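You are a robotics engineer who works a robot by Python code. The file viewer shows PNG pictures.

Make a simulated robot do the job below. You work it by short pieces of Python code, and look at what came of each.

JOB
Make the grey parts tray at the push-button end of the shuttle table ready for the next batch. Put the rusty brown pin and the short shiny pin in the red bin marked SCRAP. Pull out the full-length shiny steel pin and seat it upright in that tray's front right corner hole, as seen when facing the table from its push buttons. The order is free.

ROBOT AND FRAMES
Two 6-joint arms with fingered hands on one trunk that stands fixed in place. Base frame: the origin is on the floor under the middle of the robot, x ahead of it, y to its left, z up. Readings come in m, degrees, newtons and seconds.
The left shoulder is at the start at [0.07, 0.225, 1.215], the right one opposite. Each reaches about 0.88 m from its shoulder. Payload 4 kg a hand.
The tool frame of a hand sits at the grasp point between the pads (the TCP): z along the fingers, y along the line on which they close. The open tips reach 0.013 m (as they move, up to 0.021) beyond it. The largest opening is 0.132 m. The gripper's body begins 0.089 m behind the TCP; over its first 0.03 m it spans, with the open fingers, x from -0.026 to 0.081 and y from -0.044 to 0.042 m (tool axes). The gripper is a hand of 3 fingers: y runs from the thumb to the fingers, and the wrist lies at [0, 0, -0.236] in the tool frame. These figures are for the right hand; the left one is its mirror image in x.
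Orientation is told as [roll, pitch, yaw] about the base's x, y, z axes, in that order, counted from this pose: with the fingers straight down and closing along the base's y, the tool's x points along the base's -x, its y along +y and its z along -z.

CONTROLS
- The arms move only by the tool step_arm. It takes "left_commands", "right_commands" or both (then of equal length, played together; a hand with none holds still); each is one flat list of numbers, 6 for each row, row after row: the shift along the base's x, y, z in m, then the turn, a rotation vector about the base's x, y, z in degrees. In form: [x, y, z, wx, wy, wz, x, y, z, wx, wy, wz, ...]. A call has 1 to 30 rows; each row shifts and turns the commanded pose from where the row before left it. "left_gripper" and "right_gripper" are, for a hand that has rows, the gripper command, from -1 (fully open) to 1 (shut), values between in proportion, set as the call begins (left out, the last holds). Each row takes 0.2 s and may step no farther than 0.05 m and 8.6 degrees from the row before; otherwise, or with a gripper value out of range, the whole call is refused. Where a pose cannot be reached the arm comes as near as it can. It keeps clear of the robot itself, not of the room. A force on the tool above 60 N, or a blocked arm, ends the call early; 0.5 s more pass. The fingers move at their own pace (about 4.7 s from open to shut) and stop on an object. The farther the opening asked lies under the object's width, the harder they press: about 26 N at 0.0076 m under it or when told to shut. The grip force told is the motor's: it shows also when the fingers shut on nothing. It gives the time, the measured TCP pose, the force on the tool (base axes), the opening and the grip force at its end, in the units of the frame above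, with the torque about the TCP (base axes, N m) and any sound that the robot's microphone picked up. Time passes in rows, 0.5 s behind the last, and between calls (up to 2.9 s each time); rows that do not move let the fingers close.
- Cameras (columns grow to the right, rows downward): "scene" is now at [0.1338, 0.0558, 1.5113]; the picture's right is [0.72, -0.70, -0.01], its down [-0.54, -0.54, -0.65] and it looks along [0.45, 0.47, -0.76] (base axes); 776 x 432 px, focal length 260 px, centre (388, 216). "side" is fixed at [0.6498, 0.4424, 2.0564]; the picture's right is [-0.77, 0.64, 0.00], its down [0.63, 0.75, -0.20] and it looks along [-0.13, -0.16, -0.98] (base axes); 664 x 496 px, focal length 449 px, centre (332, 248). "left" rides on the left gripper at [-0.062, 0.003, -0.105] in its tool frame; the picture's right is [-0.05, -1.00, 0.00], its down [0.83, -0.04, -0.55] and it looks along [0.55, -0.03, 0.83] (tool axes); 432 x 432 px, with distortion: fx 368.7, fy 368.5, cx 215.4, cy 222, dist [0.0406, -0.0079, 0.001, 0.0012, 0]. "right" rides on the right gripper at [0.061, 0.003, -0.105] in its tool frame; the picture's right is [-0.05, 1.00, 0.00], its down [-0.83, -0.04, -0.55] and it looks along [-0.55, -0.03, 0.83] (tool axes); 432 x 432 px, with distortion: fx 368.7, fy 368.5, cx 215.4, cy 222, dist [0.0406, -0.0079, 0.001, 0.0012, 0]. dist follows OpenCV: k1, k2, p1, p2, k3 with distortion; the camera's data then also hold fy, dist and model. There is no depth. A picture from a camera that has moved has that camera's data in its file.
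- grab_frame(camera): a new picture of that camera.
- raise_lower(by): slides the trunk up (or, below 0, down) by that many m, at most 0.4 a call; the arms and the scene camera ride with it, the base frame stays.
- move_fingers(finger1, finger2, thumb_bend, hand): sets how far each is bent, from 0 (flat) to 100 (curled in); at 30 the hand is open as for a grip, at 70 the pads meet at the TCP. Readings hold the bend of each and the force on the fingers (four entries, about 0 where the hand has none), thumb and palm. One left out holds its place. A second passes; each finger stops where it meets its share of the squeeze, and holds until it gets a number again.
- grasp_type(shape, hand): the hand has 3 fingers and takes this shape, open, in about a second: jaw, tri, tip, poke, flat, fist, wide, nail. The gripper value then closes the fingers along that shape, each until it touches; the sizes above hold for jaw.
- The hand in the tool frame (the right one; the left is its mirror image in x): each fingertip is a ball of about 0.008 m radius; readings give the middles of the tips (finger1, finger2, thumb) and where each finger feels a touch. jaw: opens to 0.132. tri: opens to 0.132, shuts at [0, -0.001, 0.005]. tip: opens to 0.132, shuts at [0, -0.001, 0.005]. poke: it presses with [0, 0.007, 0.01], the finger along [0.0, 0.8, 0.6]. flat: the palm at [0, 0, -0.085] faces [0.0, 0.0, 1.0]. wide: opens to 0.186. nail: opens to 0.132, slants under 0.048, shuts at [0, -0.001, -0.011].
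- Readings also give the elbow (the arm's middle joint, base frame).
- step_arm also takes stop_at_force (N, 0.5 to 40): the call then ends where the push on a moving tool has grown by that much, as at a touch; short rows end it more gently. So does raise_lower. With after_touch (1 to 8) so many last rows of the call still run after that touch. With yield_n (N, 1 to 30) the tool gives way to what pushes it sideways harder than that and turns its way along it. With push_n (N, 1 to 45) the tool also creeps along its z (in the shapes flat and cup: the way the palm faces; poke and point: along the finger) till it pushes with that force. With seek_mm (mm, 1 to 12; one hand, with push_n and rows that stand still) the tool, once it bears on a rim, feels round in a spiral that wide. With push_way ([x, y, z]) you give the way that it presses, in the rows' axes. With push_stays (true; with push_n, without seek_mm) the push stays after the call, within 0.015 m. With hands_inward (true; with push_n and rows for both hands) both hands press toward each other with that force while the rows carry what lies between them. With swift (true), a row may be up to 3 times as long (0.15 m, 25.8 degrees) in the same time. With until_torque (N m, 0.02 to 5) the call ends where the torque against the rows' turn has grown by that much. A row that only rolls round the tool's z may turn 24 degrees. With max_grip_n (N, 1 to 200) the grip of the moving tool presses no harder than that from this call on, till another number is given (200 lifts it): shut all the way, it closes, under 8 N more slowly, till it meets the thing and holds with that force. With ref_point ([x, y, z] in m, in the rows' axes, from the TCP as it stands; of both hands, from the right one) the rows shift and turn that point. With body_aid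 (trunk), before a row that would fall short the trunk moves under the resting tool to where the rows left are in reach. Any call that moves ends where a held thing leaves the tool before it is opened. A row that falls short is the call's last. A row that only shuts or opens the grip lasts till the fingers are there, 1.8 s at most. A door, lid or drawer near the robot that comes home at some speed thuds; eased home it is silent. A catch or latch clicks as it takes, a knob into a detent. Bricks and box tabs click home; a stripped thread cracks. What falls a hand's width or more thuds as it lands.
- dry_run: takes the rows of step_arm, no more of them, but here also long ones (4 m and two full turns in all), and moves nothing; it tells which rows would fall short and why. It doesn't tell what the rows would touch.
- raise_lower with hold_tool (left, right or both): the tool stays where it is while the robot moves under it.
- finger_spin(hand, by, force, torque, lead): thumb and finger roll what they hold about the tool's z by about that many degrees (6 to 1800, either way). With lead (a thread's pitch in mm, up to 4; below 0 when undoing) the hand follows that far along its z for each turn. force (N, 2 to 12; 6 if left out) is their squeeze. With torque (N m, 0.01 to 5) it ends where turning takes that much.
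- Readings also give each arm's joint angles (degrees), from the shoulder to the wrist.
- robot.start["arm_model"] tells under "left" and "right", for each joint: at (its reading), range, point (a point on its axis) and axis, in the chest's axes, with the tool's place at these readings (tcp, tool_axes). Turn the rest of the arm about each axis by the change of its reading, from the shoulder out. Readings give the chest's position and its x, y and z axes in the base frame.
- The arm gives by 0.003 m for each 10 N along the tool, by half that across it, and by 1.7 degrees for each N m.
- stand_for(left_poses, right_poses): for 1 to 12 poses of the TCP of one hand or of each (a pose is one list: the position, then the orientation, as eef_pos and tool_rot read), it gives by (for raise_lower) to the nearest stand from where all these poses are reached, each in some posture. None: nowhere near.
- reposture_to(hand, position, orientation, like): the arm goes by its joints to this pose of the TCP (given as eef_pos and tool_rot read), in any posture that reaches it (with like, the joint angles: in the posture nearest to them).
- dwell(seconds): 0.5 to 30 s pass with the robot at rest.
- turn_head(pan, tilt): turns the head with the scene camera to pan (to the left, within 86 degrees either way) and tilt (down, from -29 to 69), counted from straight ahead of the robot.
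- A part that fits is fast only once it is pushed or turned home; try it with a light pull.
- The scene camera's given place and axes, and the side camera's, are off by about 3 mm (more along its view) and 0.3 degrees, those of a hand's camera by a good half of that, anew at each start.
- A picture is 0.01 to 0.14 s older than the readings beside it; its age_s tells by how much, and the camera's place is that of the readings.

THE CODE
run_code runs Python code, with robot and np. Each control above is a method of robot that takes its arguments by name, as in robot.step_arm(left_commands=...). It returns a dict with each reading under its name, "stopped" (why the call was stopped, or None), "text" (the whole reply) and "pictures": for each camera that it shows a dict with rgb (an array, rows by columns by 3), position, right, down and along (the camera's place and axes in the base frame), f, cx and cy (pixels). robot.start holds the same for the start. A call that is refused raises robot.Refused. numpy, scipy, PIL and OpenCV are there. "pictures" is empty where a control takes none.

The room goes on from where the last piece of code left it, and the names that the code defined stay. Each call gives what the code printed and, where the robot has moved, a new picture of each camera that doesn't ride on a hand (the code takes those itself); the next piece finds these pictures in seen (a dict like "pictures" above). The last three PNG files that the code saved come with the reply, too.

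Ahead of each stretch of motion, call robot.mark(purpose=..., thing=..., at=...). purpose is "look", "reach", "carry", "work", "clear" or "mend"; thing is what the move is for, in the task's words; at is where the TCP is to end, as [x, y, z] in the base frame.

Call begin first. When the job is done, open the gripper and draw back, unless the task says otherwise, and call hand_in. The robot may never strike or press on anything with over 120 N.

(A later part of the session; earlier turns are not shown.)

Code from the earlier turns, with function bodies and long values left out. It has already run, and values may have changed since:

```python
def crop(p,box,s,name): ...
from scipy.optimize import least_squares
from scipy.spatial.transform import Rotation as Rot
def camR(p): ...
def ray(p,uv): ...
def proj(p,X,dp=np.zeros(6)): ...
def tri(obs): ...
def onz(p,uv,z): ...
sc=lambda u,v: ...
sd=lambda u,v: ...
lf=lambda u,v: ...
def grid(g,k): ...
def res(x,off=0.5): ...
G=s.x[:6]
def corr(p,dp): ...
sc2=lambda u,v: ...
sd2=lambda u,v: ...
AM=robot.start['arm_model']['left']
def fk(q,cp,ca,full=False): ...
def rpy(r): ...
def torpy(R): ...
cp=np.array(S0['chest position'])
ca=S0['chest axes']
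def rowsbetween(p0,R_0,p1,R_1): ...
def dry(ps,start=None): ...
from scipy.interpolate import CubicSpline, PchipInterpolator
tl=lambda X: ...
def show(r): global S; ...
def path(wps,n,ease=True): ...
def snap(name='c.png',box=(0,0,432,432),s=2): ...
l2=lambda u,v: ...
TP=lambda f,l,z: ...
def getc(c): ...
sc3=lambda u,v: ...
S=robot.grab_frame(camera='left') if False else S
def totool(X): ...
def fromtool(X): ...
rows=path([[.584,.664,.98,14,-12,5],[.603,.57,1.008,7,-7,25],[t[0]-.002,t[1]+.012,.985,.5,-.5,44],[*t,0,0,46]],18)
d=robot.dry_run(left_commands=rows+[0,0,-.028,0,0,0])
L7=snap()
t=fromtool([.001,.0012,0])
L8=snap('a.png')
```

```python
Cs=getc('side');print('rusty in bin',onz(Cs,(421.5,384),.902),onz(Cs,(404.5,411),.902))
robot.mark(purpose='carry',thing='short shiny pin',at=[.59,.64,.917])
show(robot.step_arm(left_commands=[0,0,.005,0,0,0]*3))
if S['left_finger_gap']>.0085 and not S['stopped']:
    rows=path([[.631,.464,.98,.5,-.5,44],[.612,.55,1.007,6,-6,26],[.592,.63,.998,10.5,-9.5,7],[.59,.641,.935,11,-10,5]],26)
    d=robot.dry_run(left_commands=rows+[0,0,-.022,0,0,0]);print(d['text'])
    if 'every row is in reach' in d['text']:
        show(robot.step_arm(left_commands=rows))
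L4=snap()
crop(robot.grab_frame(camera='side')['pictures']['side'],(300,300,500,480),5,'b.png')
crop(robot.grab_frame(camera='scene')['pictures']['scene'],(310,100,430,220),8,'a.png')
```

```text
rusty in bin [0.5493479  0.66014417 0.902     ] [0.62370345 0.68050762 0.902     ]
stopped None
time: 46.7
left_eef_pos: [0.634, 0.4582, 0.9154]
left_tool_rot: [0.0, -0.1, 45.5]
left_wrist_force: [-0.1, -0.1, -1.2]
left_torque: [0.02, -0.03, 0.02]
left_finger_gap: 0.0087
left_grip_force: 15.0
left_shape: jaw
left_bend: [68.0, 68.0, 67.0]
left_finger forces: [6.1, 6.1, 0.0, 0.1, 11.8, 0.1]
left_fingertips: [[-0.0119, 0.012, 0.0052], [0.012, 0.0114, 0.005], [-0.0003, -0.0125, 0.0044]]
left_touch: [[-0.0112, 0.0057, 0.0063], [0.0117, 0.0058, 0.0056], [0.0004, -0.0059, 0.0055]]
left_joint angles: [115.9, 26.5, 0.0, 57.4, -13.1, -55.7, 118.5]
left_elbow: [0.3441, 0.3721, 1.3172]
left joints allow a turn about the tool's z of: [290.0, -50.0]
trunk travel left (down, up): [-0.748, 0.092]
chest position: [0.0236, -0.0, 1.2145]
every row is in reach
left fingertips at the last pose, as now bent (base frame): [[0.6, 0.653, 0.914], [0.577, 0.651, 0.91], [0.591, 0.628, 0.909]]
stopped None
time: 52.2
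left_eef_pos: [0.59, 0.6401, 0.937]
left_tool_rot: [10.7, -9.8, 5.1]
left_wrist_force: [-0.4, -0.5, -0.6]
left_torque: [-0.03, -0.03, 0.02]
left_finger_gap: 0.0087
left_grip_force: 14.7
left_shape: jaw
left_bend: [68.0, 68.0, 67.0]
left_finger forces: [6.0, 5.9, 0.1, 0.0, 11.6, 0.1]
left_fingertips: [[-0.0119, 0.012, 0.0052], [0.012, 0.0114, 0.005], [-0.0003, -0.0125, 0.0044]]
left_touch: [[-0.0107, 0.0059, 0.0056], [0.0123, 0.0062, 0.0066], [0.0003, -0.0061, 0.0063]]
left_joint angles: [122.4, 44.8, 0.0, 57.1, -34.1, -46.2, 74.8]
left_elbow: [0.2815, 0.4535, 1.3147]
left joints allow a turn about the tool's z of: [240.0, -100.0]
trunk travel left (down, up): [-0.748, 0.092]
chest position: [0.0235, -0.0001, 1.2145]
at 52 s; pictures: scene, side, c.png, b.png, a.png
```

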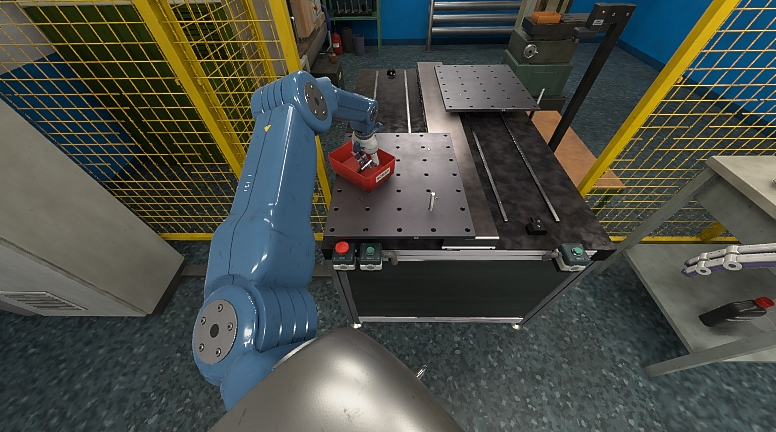

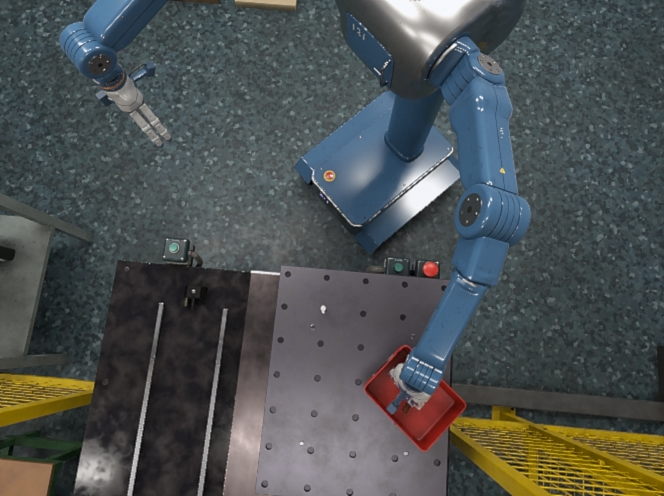

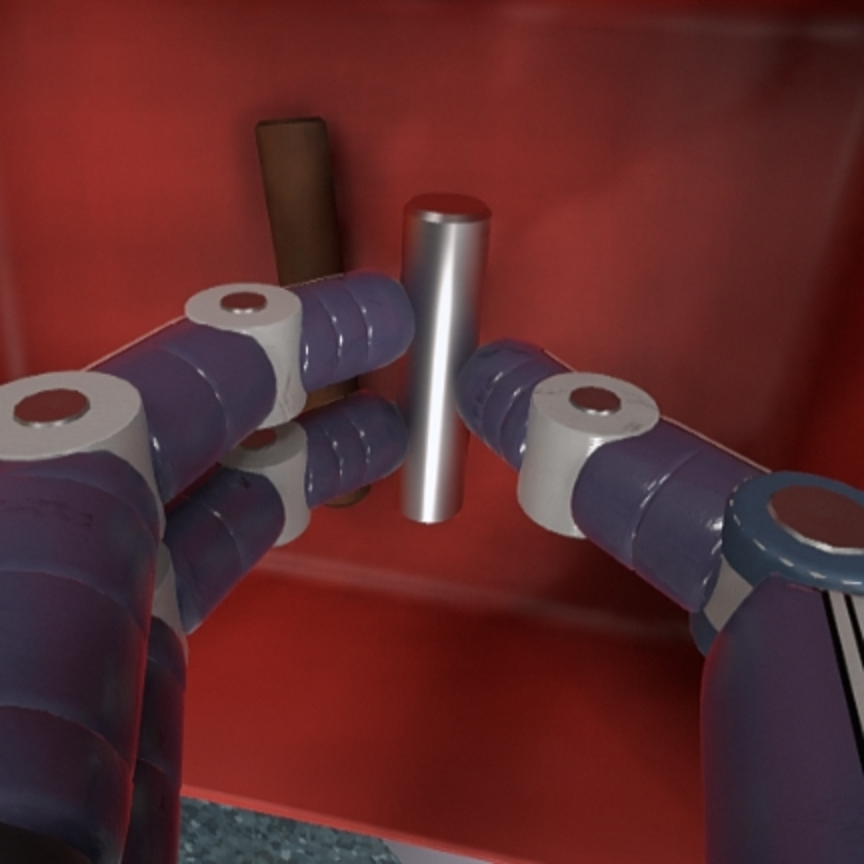

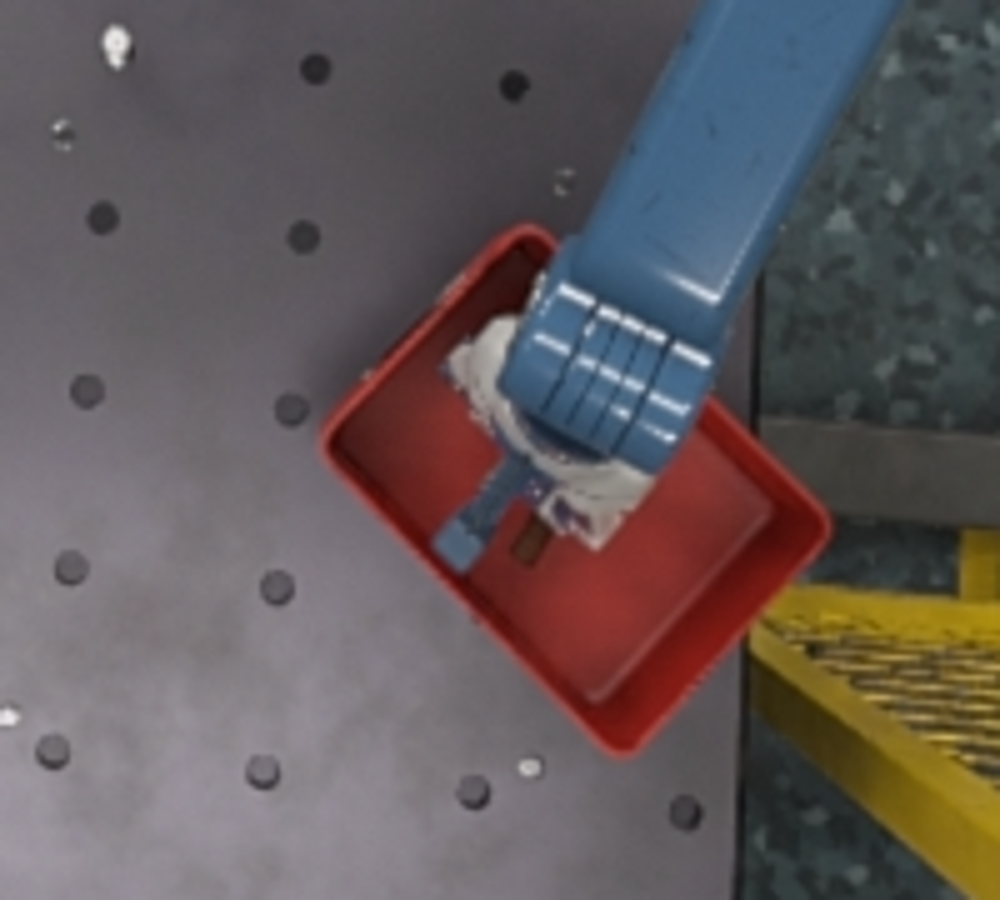

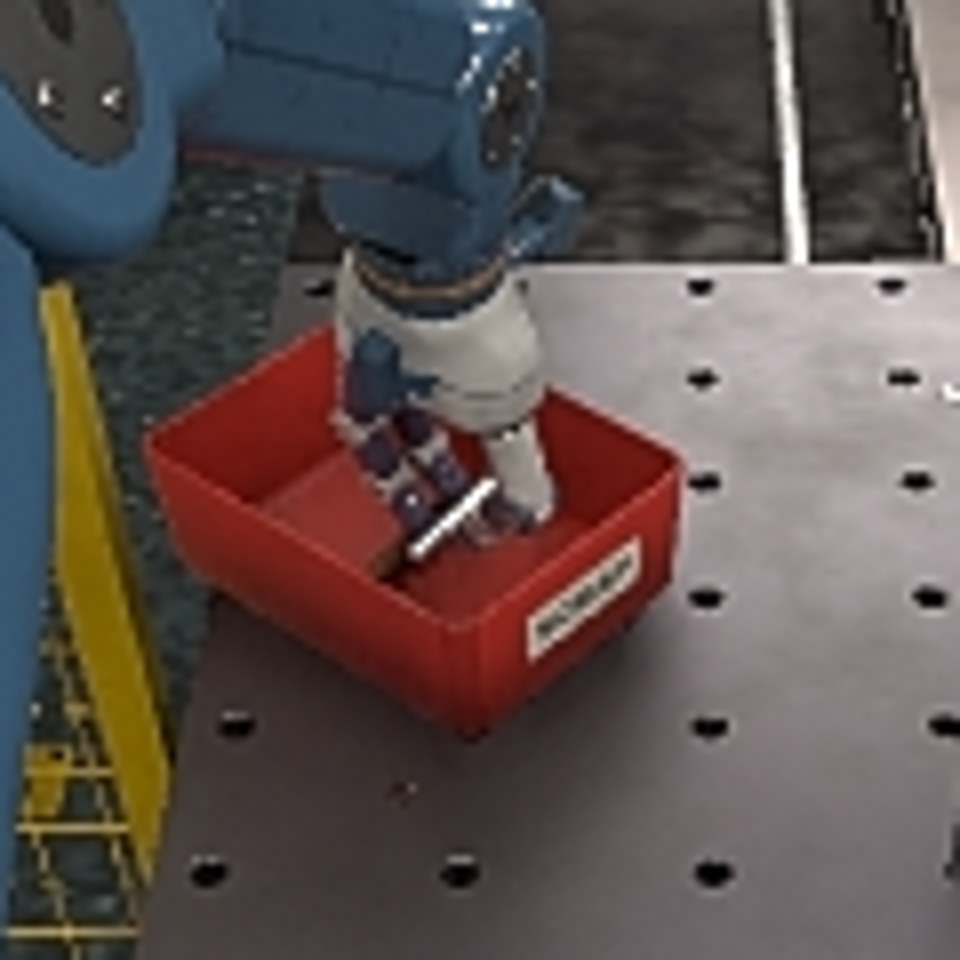

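```python
show(robot.step_arm(left_commands=[0,-.002,-.005,0,0,0]*2+[0,0,-.003,0,0,0]*3,stop_at_force=2.5))
robot.mark(purpose='clear',thing='short shiny pin',at=[float(x) for x in S['left_eef_pos']])
show(robot.step_arm(left_commands=[0.]*6,left_gripper=1-2*.023/.132))
L4=snap('a.png')
D=[([160.5,0,0,86.2,0,-73.3,90],[.5469,.2238,1.205],[0,.1,0]),
([140.0,23.1,0.0,101.0,-28.5,-39.1,142.0],[0.5307,0.3406,0.9522],[0.3,-0.2,44.9]),
([130.8,23.0,0.0,99.1,-27.6,-31.3,141.0],[0.5303,0.3411,0.8869],[-0.5,0.3,45.0]),
([137.7,41.1,0.0,90.2,-41.2,-46.4,143.0],[0.5278,0.4568,0.9292],[0.0,-0.1,52.8]),
([123.8,47.2,0.0,59.2,-40.9,-42.2,78.5],[0.5843,0.6603,0.9349],[13.9,-12.0,5.0]),
([116.9,26.4,0.0,57.1,-13.4,-57.2,119.3],[0.6352,0.4552,0.9276],[0,0,45.9]),
([122.4,44.8,0.0,57.1,-34.1,-46.2,74.8],[0.59,0.6401,0.937],[10.7,-9.8,5.1])]
Rc=Rot.from_rotvec([0,.0192,0]).as_matrix()
def FK(q,full=False):
    return fk(q,Rc@cp,(Rc@np.array(ca).T).T,full)
for q,p,r in D:
    X,R=fk(q,cp,ca);X2,R2=FK(q);print((X-p).round(4),(torpy(R)-r).round(1),(X2-p).round(4),(torpy(R2)-r).round(1))
```

```text
stopped None
time: 53.6
left_eef_pos: [0.5898, 0.6357, 0.917]
left_tool_rot: [10.6, -9.8, 5.1]
left_wrist_force: [-0.1, 0.8, 0.0]
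left_torque: [0.01, 0.0, -0.01]
left_finger_gap: 0.0087
left_grip_force: 15.2
left_shape: jaw
left_bend: [68.0, 68.0, 67.0]
left_finger forces: [6.0, 6.0, 0.1, 0.1, 11.8, 0.1]
left_fingertips: [[-0.0119, 0.012, 0.0052], [0.012, 0.0114, 0.005], [-0.0003, -0.0125, 0.0044]]
left_touch: [[-0.0111, 0.0061, 0.0058], [0.0116, 0.0061, 0.0065], [0.0001, -0.0059, 0.0065]]
left_joint angles: [119.7, 44.4, 0.0, 57.0, -32.6, -44.0, 74.6]
left_elbow: [0.2869, 0.4482, 1.3029]
left joints allow a turn about the tool's z of: [240.0, -100.0]
trunk travel left (down, up): [-0.748, 0.092]
chest position: [0.0236, -0.0001, 1.2145]
stopped None
time: 54.8
left_eef_pos: [0.5902, 0.6361, 0.9167]
left_tool_rot: [10.6, -9.8, 5.1]
left_wrist_force: [-0.1, 0.0, -0.8]
left_mean force: [-0.07, -0.08, -0.29]
left_torque: [0.0, 0.0, 0.0]
left_finger_gap: 0.0228
left_grip_force: 0.0
left_shape: jaw
left_bend: [63.0, 63.0, 63.0]
left_finger forces: [0.1, 0.1, 0.0, 0.1, 0.1, 0.0]
left_fingertips: [[-0.0125, 0.0187, 0.0051], [0.0116, 0.0188, 0.0052], [0.0001, -0.0198, 0.0034]]
left_joint angles: [119.8, 44.4, 0.0, 57.1, -32.6, -44.0, 74.6]
left_elbow: [0.2842, 0.449, 1.3026]
left joints allow a turn about the tool's z of: [240.0, -100.0]
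trunk travel left (down, up): [-0.748, 0.092]
chest position: [0.0234, -0.0002, 1.2145]
[-0.0237  0.0021  0.0103] [-0.  -1.1 -0. ] [-0.0004  0.0021 -0.    ] [-0. -0. -0.]
[-0.0187  0.0009  0.0081] [-0.8 -0.7 -0.1] [-0.0004  0.0009 -0.0019] [-0.   0.1 -0.1]
[-0.0178  0.0007  0.0094] [-0.7 -0.8  0. ] [-0.0007  0.0007 -0.0006] [ 0. -0.  0.]
[-0.0183  0.0001  0.011 ] [-0.9 -0.6  0. ] [-0.0004  0.0001  0.001 ] [-0.1  0.1  0. ]
[-0.0197  0.0013  0.0104] [-0.1 -1.1  0. ] [-0.0017  0.0013 -0.0006] [ 0. -0.  0.]
[-0.0197  0.002   0.0115] [-0.7 -0.7  0.1] [-0.0017  0.002  -0.0005] [0.1 0.1 0.1]
[-0.0188 -0.0007  0.0105] [-0.2 -1.1 -0. ] [-0.0007 -0.0007 -0.0006] [-0.1 -0.  -0. ]
at 55 s; pictures: scene, side, a.png
```

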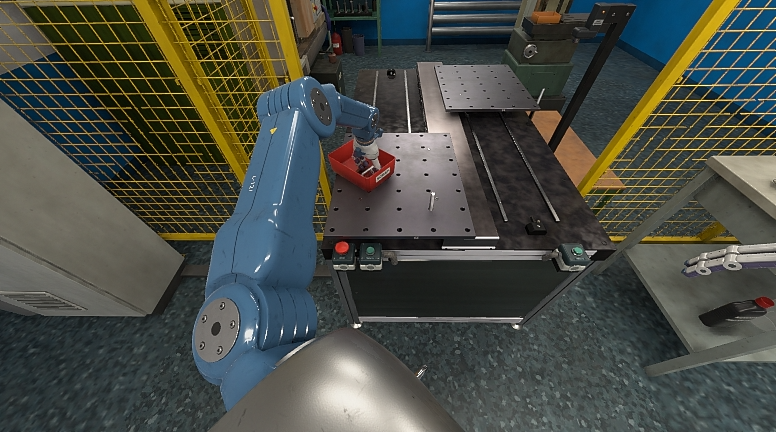

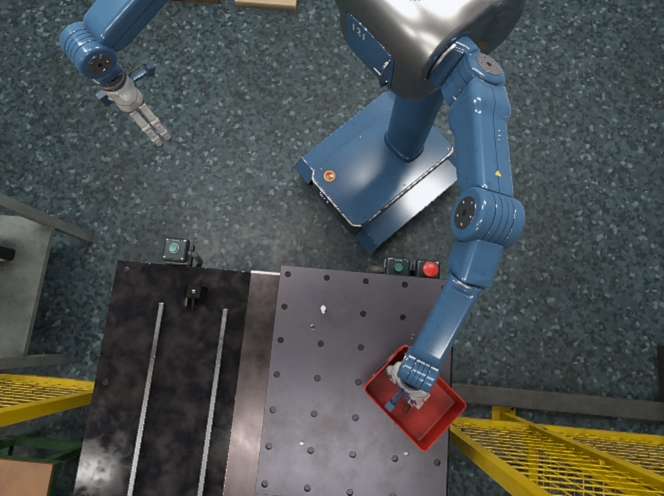

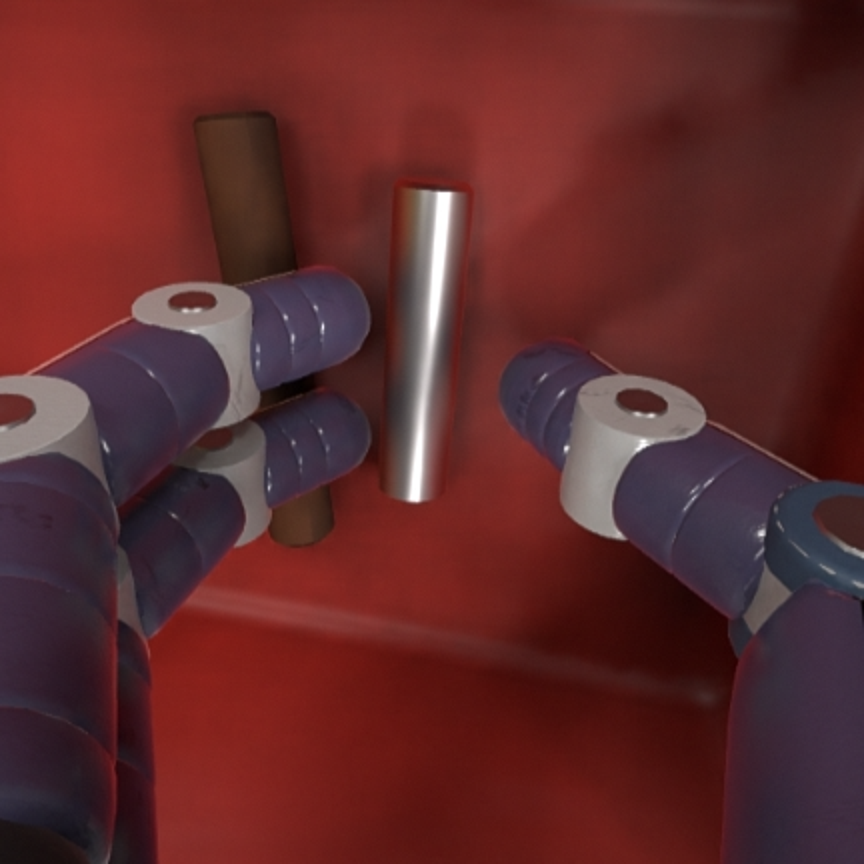

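```python
idx=[0,1,3,4,5,6]
lo=np.array(AM['range'])[idx,0];hi=np.array(AM['range'])[idx,1]
def IK(pose,q0):
    Rg=rpy(pose[3:])
    def f(x):
        q=np.zeros(7);q[idx]=x;X,R=FK(q)
        return np.r_[(X-pose[:3])*10,Rot.from_matrix(R@Rg.T).as_rotvec()]
    s=least_squares(f,np.clip(np.array(q0,float)[idx],lo+.1,hi-.1),bounds=(lo,hi));q=np.zeros(7);q[idx]=s.x
    return q,s.cost
PIN=TP(.0855,.1025,.937);HOLE=TP(0.001,0,.937)
for pitch in [-75,-80]:
  for yaw in [0,10,20,30,45]:
    out=[]
    for X in [PIN-rpy([0,pitch,yaw])[:,2]*.05,PIN,HOLE]:
        q,c=IK(np.r_[X,0,pitch,yaw],[120,15,0,120,0,60,90]);out.append((q[idx].round(0).tolist(),round(c,5)))
    print(pitch,yaw,out)
```

```text
-75 0 [([126.0, 57.0, 125.0, -37.0, 65.0, 58.0], np.float64(0.0)), ([119.0, 41.0, 115.0, -31.0, 68.0, 72.0], np.float64(0.0)), ([115.0, 2.0, 119.0, -2.0, 80.0, 89.0], np.float64(0.0))]
-75 10 [([120.0, 37.0, 127.0, -17.0, 82.0, 69.0], np.float64(0.0)), ([117.0, 30.0, 117.0, -13.0, 76.0, 76.0], np.float64(0.0)), ([115.0, -9.0, 118.0, 17.0, 78.0, 95.0], np.float64(0.0))]
-75 20 [([118.0, 17.0, 127.0, 6.0, 87.0, 83.0], np.float64(0.0)), ([116.0, 18.0, 117.0, 6.0, 79.0, 83.0], np.float64(0.0)), ([116.0, -19.0, 115.0, 35.0, 71.0, 97.0], np.float64(0.0))]
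-75 30 [([118.0, 0.0, 125.0, 29.0, 82.0, 94.0], np.float64(0.0)), ([115.0, 7.0, 115.0, 24.0, 77.0, 88.0], np.float64(0.0)), ([116.0, -23.0, 111.0, 46.0, 67.0, 96.0], np.float64(0.0023))]
-75 45 [([118.0, -15.0, 116.0, 58.0, 69.0, 94.0], np.float64(0.0)), ([114.0, -5.0, 108.0, 50.0, 70.0, 87.0], np.float64(0.0)), ([114.0, -23.0, 107.0, 54.0, 66.0, 95.0], np.float64(0.03645))]
-80 0 [([119.0, 52.0, 122.0, -40.0, 75.0, 64.0], np.float64(0.0)), ([115.0, 39.0, 114.0, -32.0, 76.0, 75.0], np.float64(0.0)), ([111.0, 2.0, 117.0, -2.0, 87.0, 89.0], np.float64(0.0))]
-80 10 [([115.0, 34.0, 125.0, -18.0, 90.0, 73.0], np.float64(0.0)), ([113.0, 28.0, 116.0, -14.0, 83.0, 79.0], np.float64(0.0)), ([112.0, -9.0, 116.0, 18.0, 84.0, 95.0], np.float64(0.0))]
-80 20 [([113.0, 15.0, 125.0, 7.0, 95.0, 86.0], np.float64(0.0)), ([112.0, 16.0, 116.0, 6.0, 86.0, 85.0], np.float64(0.0)), ([112.0, -19.0, 113.0, 36.0, 78.0, 97.0], np.float64(0.0))]
-80 30 [([113.0, -0.0, 122.0, 30.0, 89.0, 95.0], np.float64(0.0)), ([111.0, 6.0, 113.0, 25.0, 84.0, 89.0], np.float64(0.0)), ([112.0, -23.0, 109.0, 48.0, 75.0, 96.0], np.float64(0.00159))]
-80 45 [([113.0, -15.0, 113.0, 58.0, 76.0, 95.0], np.float64(0.0)), ([111.0, -5.0, 106.0, 50.0, 76.0, 89.0], np.float64(0.0)), ([107.0, -23.0, 101.0, 57.0, 78.0, 92.0], np.float64(0.032))]
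at 55 s; pictures: none, as the robot has not moved
```

```python
ORI=[0,-77,10];Rg=rpy(ORI)
PRE=PIN-Rg[:,2]*.045
q0=np.array(S['left_joint angles'])
q1,_=IK(np.array([.585,.622,1.0,11,-14,5]),q0)
q3,_=IK(np.r_[PRE,ORI],[120,35,0,125,-15,80,70])
print(q0,q1.round(0),q3.round(0))
for s_ in np.linspace(0,1,11):
    q=q1+(q3-q1)*s_;X,R,pts=FK(q,True);print(q[idx].round(0),X.round(3),torpy(R).round(0),'wrist',pts[5].round(2),'elbow',pts[3].round(2))
```

```text
[119.8  44.4   0.   57.1 -32.6 -44.   74.6] [139.  49.   0.  69. -49. -47.  85.] [118.  35.   0. 126. -17.  84.  71.]
[139.  49.  69. -49. -47.  85.] [0.585 0.622 1.   ] [ 11. -14.   5.] wrist [0.53 0.57 1.23] elbow [0.26 0.47 1.35]
[137.  47.  75. -46. -34.  84.] [0.619 0.58  0.975] [  9. -21.   0.] wrist [0.53 0.54 1.19] elbow [0.27 0.46 1.35]
[134.  46.  81. -43. -21.  83.] [0.644 0.537 0.955] [  7. -29.  -3.] wrist [0.53 0.52 1.16] elbow [0.28 0.46 1.35]
[132.  44.  86. -40.  -8.  81.] [0.661 0.495 0.94 ] [  5. -36.  -5.] wrist [0.52 0.49 1.13] elbow [0.29 0.45 1.34]
[130.  43.  92. -36.   6.  80.] [0.669 0.456 0.929] [  3. -43.  -5.] wrist [0.51 0.46 1.1 ] elbow [0.29 0.45 1.34]
[128.  42.  98. -33.  19.  78.] [0.669 0.423 0.924] [  0. -50.  -3.] wrist [0.49 0.43 1.08] elbow [0.3  0.44 1.33]
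[126.  40. 103. -30.  32.  77.] [0.663 0.397 0.922] [ -2. -56.  -1.] wrist [0.47 0.41 1.05] elbow [0.31 0.43 1.33]
[124.  39. 109. -27.  45.  76.] [0.649 0.378 0.923] [ -3. -62.   3.] wrist [0.44 0.38 1.03] elbow [0.32 0.43 1.32]
[122.  37. 114. -23.  58.  74.] [0.63  0.366 0.928] [ -5. -67.   7.] wrist [0.41 0.36 1.02] elbow [0.33 0.42 1.32]
[120.  36. 120. -20.  71.  73.] [0.605 0.36  0.935] [ -4. -72.  10.] wrist [0.38 0.34 1.01] elbow [0.34 0.42 1.31]
[118.  35. 126. -17.  84.  71.] [0.576 0.358 0.947] [  0. -77.  10.] wrist [0.35 0.32 1.  ] elbow [0.34 0.41 1.31]
at 55 s; pictures: none, as the robot has not moved
```

```python
qa,_=IK(np.array([.586,.628,.99,11,-11,5]),q0)
qb=np.array([147,44,0,101,-39,-3,80.])
qc,_=IK(np.r_[PRE+[-.003,.012,.04],0,-70,10],q3)
W=np.array([q0,qa,qb,qc,q3]);u=np.array([0,.2,.5,.83,1])
sp=PchipInterpolator(u,W)
n=26;t=np.linspace(0,1,n+1);t=0.45*t+0.55*(0.5-0.5*np.cos(np.pi*t))
PS=[FK(q) for q in sp(t)]
PS[0]=(np.array(S['left_eef_pos']),rpy(S['left_tool_rot']))
rows=[]
for a,b,q in zip(PS[:-1],PS[1:],sp(t)[1:]):
    r_=rowsbetween(*a,*b);rows+=r_
    print(q[idx].round(0),b[0].round(3),torpy(b[1]).round(0),round(np.linalg.norm(r_[:3]),3),round(np.linalg.norm(r_[3:]),1))
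rows=[float(x) for x in rows]
print(robot.dry_run(left_commands=rows+list(map(float,PIN-PRE))+[0,0,0]+list(map(float,HOLE-PIN))+[0,0,0])['text'])
```

```text
[121.  45.  57. -34. -45.  75.] [0.587 0.64  0.927] [11. -9.  5.] 0.012 0.6
[123.  45.  58. -36. -47.  76.] [0.585 0.642 0.939] [11. -9.  6.] 0.012 0.6
[125.  45.  58. -38. -48.  78.] [0.583 0.644 0.951] [12. -9.  6.] 0.012 0.5
[127.  46.  59. -40. -49.  79.] [0.583 0.644 0.963] [12. -9.  6.] 0.012 0.4
[130.  46.  61. -42. -49.  80.] [0.583 0.642 0.974] [ 12. -10.   6.] 0.011 0.5
[132.  46.  63. -43. -50.  81.] [0.584 0.635 0.984] [ 12. -11.   5.] 0.012 0.9
[134.  46.  65. -43. -49.  81.] [0.587 0.623 0.993] [ 11. -11.   5.] 0.015 1.7
[137.  46.  69. -43. -47.  81.] [0.598 0.602 0.999] [  9. -14.   3.] 0.025 3.7
[140.  46.  74. -43. -41.  81.] [0.615 0.571 1.005] [  8. -19.  -0.] 0.036 6.0
[142.  45.  81. -42. -33.  81.] [0.635 0.53  1.01 ] [  6. -25.  -4.] 0.046 7.7
[145.  45.  88. -41. -23.  80.] [0.651 0.483 1.017] [  4. -32.  -7.] 0.05 8.4
[146.  44.  95. -40. -13.  80.] [0.661 0.436 1.023] [  1. -39.  -9.] 0.048 8.2
[147.  44. 101. -39.  -3.  80.] [0.663 0.396 1.026] [ -2. -45.  -8.] 0.04 6.9
[147.  44. 107. -37.   7.  78.] [0.659 0.364 1.024] [ -6. -51.  -6.] 0.033 6.2
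[146.  46. 113. -32.  18.  74.] [0.648 0.339 1.019] [-11. -56.  -2.] 0.028 6.0
[144.  47. 119. -27.  29.  68.] [0.633 0.326 1.013] [-14. -61.   4.] 0.02 5.6
[142.  49. 124. -22.  40.  62.] [0.616 0.327 1.006] [-14. -64.   9.] 0.019 5.6
[140.  51. 128. -18.  50.  57.] [0.598 0.338 0.997] [-11. -66.  11.] 0.022 5.9
[138.  52. 131. -15.  58.  54.] [0.583 0.353 0.99 ] [ -6. -68.  11.] 0.023 5.7
[136.  52. 132. -14.  65.  52.] [0.573 0.369 0.987] [ -0. -70.  10.] 0.019 4.8
[134.  51. 131. -14.  70.  53.] [0.569 0.38  0.984] [  4. -72.   9.] 0.012 3.5
[130.  48. 131. -15.  74.  56.] [0.567 0.384 0.978] [  7. -73.   7.] 0.008 2.0
[127.  45. 130. -15.  78.  60.] [0.567 0.382 0.97 ] [  8. -74.   6.] 0.008 1.2
[123.  41. 129. -15.  81.  64.] [0.569 0.376 0.962] [  7. -75.   6.] 0.01 1.4
[120.  38. 127. -16.  83.  68.] [0.572 0.367 0.954] [  4. -76.   7.] 0.012 1.8
[118.  35. 126. -17.  84.  71.] [0.576 0.358 0.947] [  0. -77.  10.] 0.012 2.0
left hand would fall short: row 14, 15, 16, 17, 18, 19, 20, 21, 22, 23, 24, 25, 26, 27, 28 (row 14: the arm can't take that pose from this posture; short by 0.03 m and 6.0 degrees; another posture of the arm reaches the last pose; with body_aid the robot looks for a place from which the rows are in reach)
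left fingertips at the last pose, as now bent (base frame): [[0.634, 0.252, 0.949], [0.629, 0.252, 0.925], [0.638, 0.213, 0.937]]
at 55 s; pictures: scene, side
```

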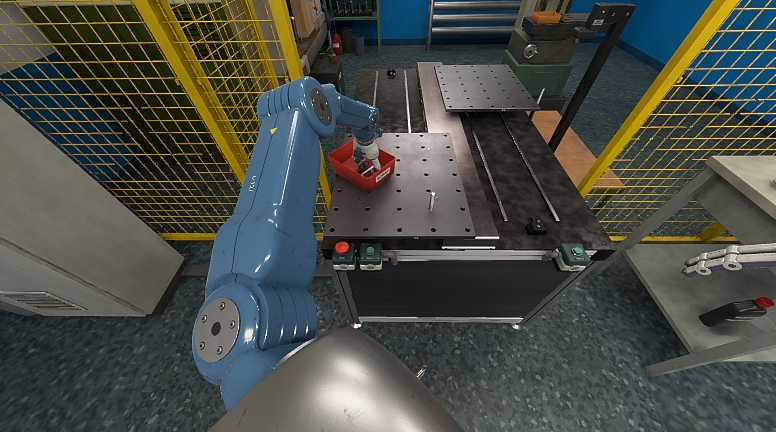

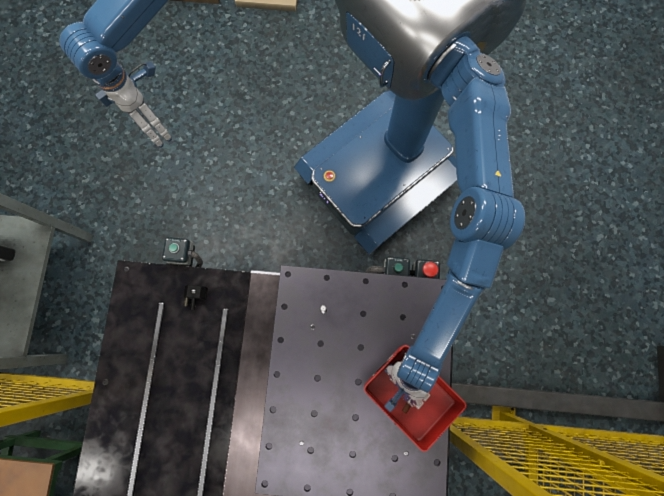

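```python
A=np.array([.60,.55,1.04,6,-24,2]);B=np.array([.572,.345,1.035,0,-66,10])
qA,cA=IK(A,qa);qB,cB=IK(B,q3);print(qA.round(0),cA,qB.round(0),cB)
for s_ in np.linspace(0,1,9):
    q=qA+(qB-qA)*s_;X,R,pts=FK(q,True);print(q[idx].round(0),X.round(3),torpy(R).round(0),'wrist',pts[5].round(2),'elbow',pts[3].round(2))
rows=path([[.587,.63,.985,10.6,-11,5],A],10)
print(robot.dry_run(left_commands=rows)['text'])
print(robot.stand_for(left_poses=[[*map(float,x),*ORI] for x in [PRE,PIN,HOLE,HOLE+[0,0,.03]]])['text'])
```

```text
[153.  52.   0.  86. -59. -41.  95.] 6.34619706934085e-31 [148.  47.   0. 137.   0.  59.  47.] 6.406302025885273e-20
[153.  52.  86. -59. -41.  95.] [0.6  0.55 1.04] [  6. -24.   2.] wrist [0.51 0.52 1.25] elbow [0.21 0.48 1.37]
[152.  51.  92. -51. -28.  89.] [0.624 0.485 1.031] [ -0. -32.  -2.] wrist [0.5  0.49 1.23] elbow [0.22 0.48 1.38]
[152.  51.  99. -44. -16.  83.] [0.64  0.428 1.03 ] [ -6. -40.  -3.] wrist [0.49 0.46 1.21] elbow [0.22 0.48 1.38]
[151.  50. 105. -37.  -3.  77.] [0.647 0.383 1.034] [-11. -47.  -1.] wrist [0.48 0.43 1.19] elbow [0.22 0.47 1.38]
[151.  50. 111. -29.   9.  71.] [0.647 0.352 1.04 ] [-15. -54.   3.] wrist [0.46 0.4  1.17] elbow [0.22 0.47 1.38]
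[150.  49. 118. -22.  22.  65.] [0.641 0.334 1.044] [-18. -59.   8.] wrist [0.44 0.38 1.16] elbow [0.23 0.47 1.38]
[150.  49. 124. -15.  34.  59.] [0.627 0.328 1.044] [-18. -63.  13.] wrist [0.42 0.35 1.15] elbow [0.23 0.47 1.38]
[149.  48. 131.  -7.  47.  53.] [0.604 0.333 1.04 ] [-12. -65.  14.] wrist [0.39 0.33 1.14] elbow [0.23 0.47 1.38]
[148.  47. 137.   0.  59.  47.] [0.572 0.345 1.035] [  0. -66.  10.] wrist [0.36 0.31 1.13] elbow [0.24 0.46 1.38]
every row is in reach
left fingertips at the last pose, as now bent (base frame): [[0.61, 0.569, 1.043], [0.588, 0.568, 1.034], [0.602, 0.53, 1.035]]
by: 0.0
at 55 s; pictures: scene, side
```

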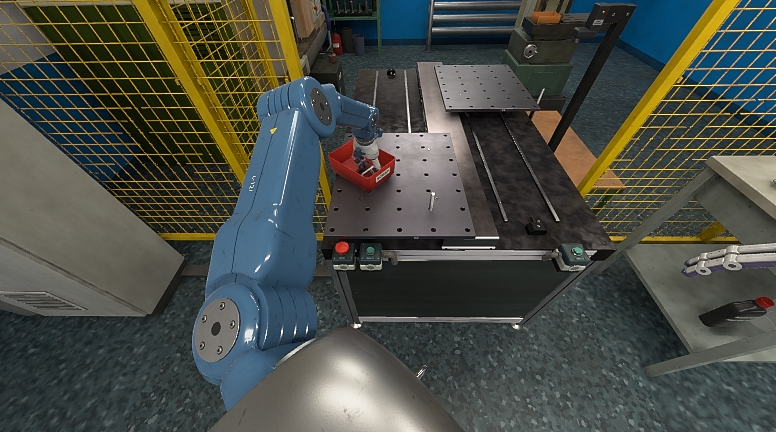

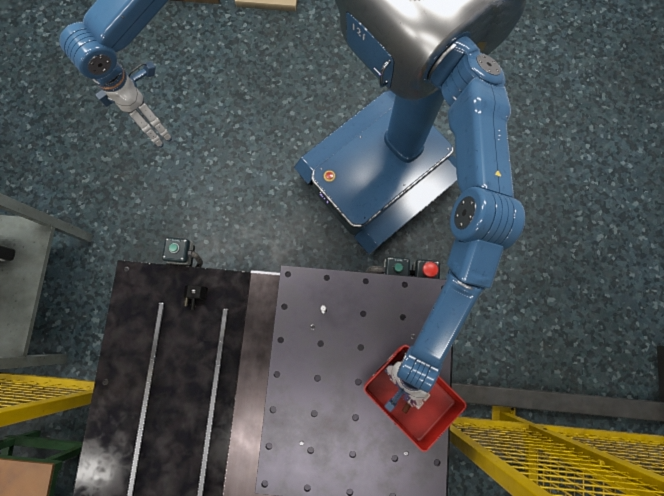

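```python
A=np.array([.60,.55,1.03,6,-24,2]);B=np.array([.578,.35,1.025,0,-68,10])
qB,cB=IK(B,q3);print(qB)
robot.mark(purpose='reach',thing='full-length shiny steel pin',at=[float(x) for x in PIN])
show(robot.step_arm(left_commands=path([[.587,.632,.985,10.6,-11,5],A],10),left_gripper=1-2*.032/.132))
if not S['stopped']:
    show(robot.reposture_to(hand='left',position=B[:3].tolist(),orientation=B[3:].tolist(),like=qB.tolist()))
    rows=path([np.r_[PRE,ORI]],8)
    d=robot.dry_run(left_commands=rows+list(map(float,PIN-PRE))+[0,0,0]+list(map(float,HOLE-PIN))+[0,0,0]);print(d['text'])
    if not S['stopped'] and 'every row is in reach' in d['text']:
        show(robot.step_arm(left_commands=rows))
L10=snap()
```

```text
[144.28986247  46.43628003   0.         135.11673429  -4.4225281
  61.89760055  51.18201319]
stopped None
time: 57.2
left_eef_pos: [0.5996, 0.5482, 1.0309]
left_tool_rot: [6.4, -24.1, 2.0]
left_wrist_force: [0.8, 0.6, 0.1]
left_torque: [-0.02, 0.01, -0.03]
left_finger_gap: 0.0331
left_grip_force: 0.0
left_shape: jaw
left_bend: [60.0, 60.0, 60.0]
left_finger forces: [0.0, 0.0, 0.1, 0.0, 0.1, 0.0]
left_fingertips: [[-0.0118, 0.0243, 0.0055], [0.0117, 0.024, 0.0049], [-0.0006, -0.0251, 0.0041]]
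left_joint angles: [152.1, 52.2, 0.0, 86.5, -60.1, -39.3, 96.3]
left_elbow: [0.1894, 0.4814, 1.3779]
left joints allow a turn about the tool's z of: [260.0, -80.0]
trunk travel left (down, up): [-0.748, 0.092]
chest position: [0.0232, -0.0002, 1.2145]
stopped None
time: 59.7
left_eef_pos: [0.579, 0.35, 1.0241]
left_tool_rot: [0.1, -68.2, 10.2]
left_wrist_force: [-0.5, -0.5, 0.5]
left_torque: [0.0, -0.02, 0.02]
left_finger_gap: 0.0329
left_grip_force: 0.0
left_shape: jaw
left_bend: [60.0, 60.0, 60.0]
left_finger forces: [0.0, 0.0, 0.0, 0.1, 0.0, 0.1]
left_fingertips: [[-0.0118, 0.0243, 0.0055], [0.0117, 0.024, 0.0049], [-0.0006, -0.0251, 0.0041]]
left_joint angles: [144.1, 46.5, 0.0, 135.1, -4.5, 62.3, 51.3]
left_elbow: [0.2241, 0.4593, 1.3787]
trunk travel left (down, up): [-0.748, 0.092]
chest position: [0.0237, -0.0005, 1.2145]
every row is in reach
left fingertips at the last pose, as now bent (base frame): [[0.634, 0.258, 0.949], [0.629, 0.257, 0.925], [0.639, 0.209, 0.937]]
stopped None
time: 62.5
left_eef_pos: [0.5747, 0.3575, 0.9493]
left_tool_rot: [-0.6, -76.6, 10.2]
left_wrist_force: [0.5, 1.1, 0.0]
left_torque: [0.02, 0.0, 0.01]
left_finger_gap: 0.0329
left_grip_force: 0.0
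left_shape: jaw
left_bend: [60.0, 60.0, 60.0]
left_finger forces: [0.0, 0.1, 0.1, 0.0, 0.0, 0.0]
left_fingertips: [[-0.0118, 0.0243, 0.0055], [0.0117, 0.024, 0.0049], [-0.0006, -0.0251, 0.0041]]
left_joint angles: [118.4, 35.7, 0.0, 125.9, -17.7, 83.6, 70.9]
left_elbow: [0.316, 0.413, 1.3126]
left joints allow a turn about the tool's z of: [240.0, -90.0]
trunk travel left (down, up): [-0.748, 0.092]
chest position: [0.0232, -0.0001, 1.2145]
at 62 s; pictures: scene, side, c.png
```

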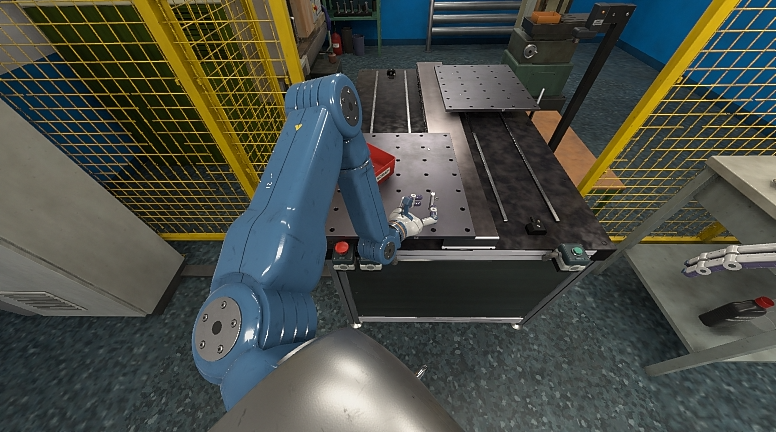

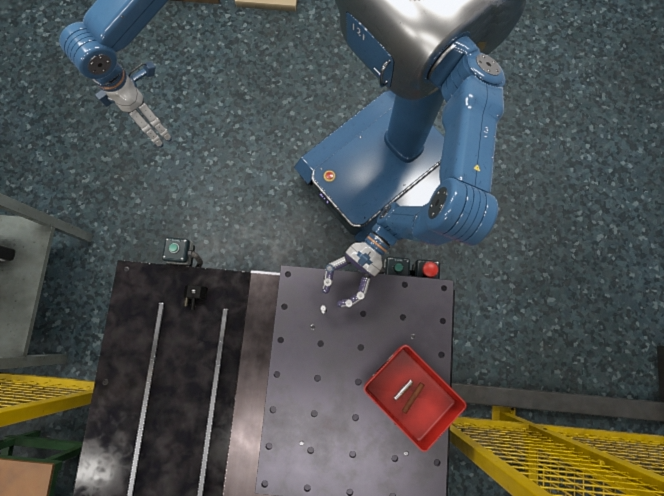

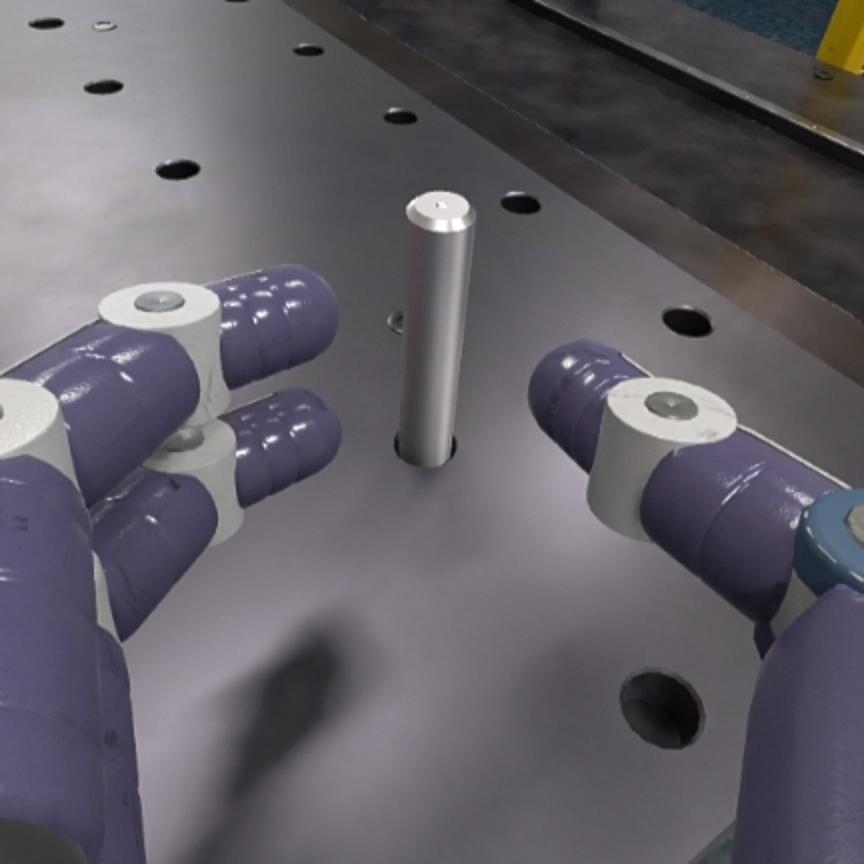

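```python
G2=G.copy();G2[2]=.890;G2[4]=.102;G2[5]=.085
def pnp(p,H):
    def f(dp): return np.concatenate([proj(p,grid(G2,k),dp)[0]-l2(*uv) for k,uv in H.items()]+[dp[:3]/.003*.3,dp[3:]/np.radians(.5)*.3])
    s=least_squares(f,np.zeros(6),x_scale=.001);print('pnp',(s.x[:3]*1000).round(1),np.degrees(s.x[3:]).round(2),np.abs(s.fun[:-6]).max().round(2));return corr(p,s.x)
def seen_as(X,pc,p):
    c=(np.array(X)-pc['position'])@camR(pc);return c@camR(p).T+p['position']
H10={(1,1):(425.5,446),(1,0):(663,708),(0,1):(687.5,321),(0,2):(520,202),(0,3):(400,116),(0,4):(308,50),(1,3):(178,169),(1,4):(103,87),(1,5):(45,23)}
pc=pnp(L10,H10)
b=seen_as(grid(G2,(1,1)),pc,L10);tp=seen_as(grid(G2,(1,1))+[0,0,.068],pc,L10)
print(b,tp,totool(b),totool(tp),proj(pc,grid(G2,(1,1))+[0,0,.068])*2)
print('target',seen_as(grid(G2,(0,0)),pc,L10))
pc8=pnp(L8,{(1,2):(744,325),(2,1):(215,631),(1,1):(641.5,648),(2,0):(243,829),(1,0):(581,840)})
X=seen_as(TP(.161,.156,.890),pc8,L8);print('tray under tips in tool',(X-[0.6329,0.4575,0.9043])@rpy([.1,-.2,45.5]))
crop(L10,(150,80,290,250),6,'c.png')
```

```text
pnp [-1.5  0.9  2.9] [ 0.07  0.29 -0.11] 0.55
[0.62116022 0.36401071 0.88769244] [0.62082111 0.36409291 0.95569154] [ 0.0491 -0.0012  0.0599] [-0.017  -0.0012  0.0438] [[441.55474275 212.37219872]]
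target [0.63338369 0.2318005  0.88791321]
pnp [-0.3  1.6  1.7] [-0.27  0.15 -0.03] 0.41
tray under tips in tool [-0.00031592 -0.00284285  0.01632375]
at 62 s; pictures: c.png
```

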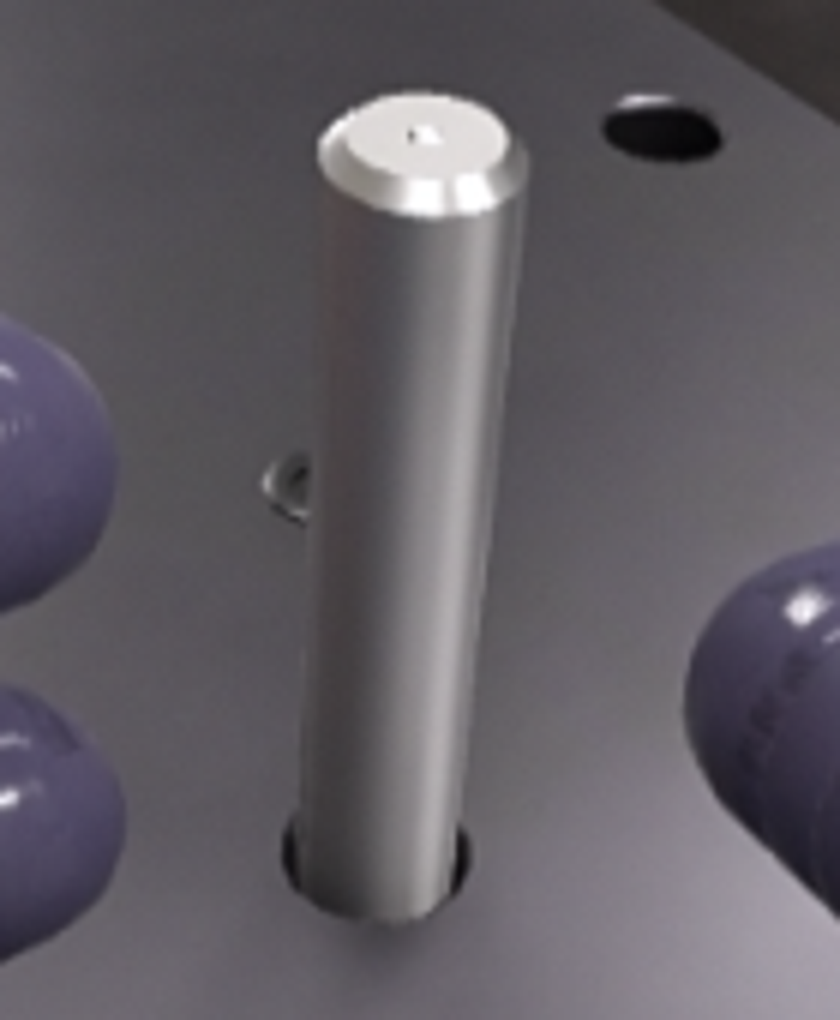

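```python
ORI=[0,-82,10];Rg=rpy(ORI)
GP=np.array([.619,.3655,.936])-Rg[:,2]*.005+Rg[:,1]*.0004
show(robot.step_arm(left_commands=path([np.r_[GP,ORI]],7),left_gripper=1-2*.025/.132))
print(GP)
L11=snap()
crop(robot.grab_frame(camera='side')['pictures']['side'],(275,255,375,345),9,'b.png')
```

```text
stopped None
time: 64.3
left_eef_pos: [0.6146, 0.3667, 0.9355]
left_tool_rot: [-1.2, -82.0, 10.9]
left_wrist_force: [-0.5, 0.5, -0.2]
left_torque: [-0.01, -0.01, -0.02]
left_finger_gap: 0.0241
left_grip_force: 0.0
left_shape: jaw
left_bend: [63.0, 62.0, 63.0]
left_finger forces: [0.0, 0.1, 0.0, 0.0, 0.0, 0.0]
left_fingertips: [[-0.0114, 0.02, 0.005], [0.0118, 0.0202, 0.0055], [-0.0001, -0.0217, 0.0045]]
left_joint angles: [111.0, 28.3, 0.0, 115.3, -15.2, 86.9, 79.1]
left_elbow: [0.3458, 0.3826, 1.2887]
left joints allow a turn about the tool's z of: [250.0, -90.0]
trunk travel left (down, up): [-0.748, 0.092]
chest position: [0.0235, -0.0002, 1.2145]
[0.61405442 0.36503413 0.93669587]
at 64 s; pictures: scene, side, c.png, b.png
```

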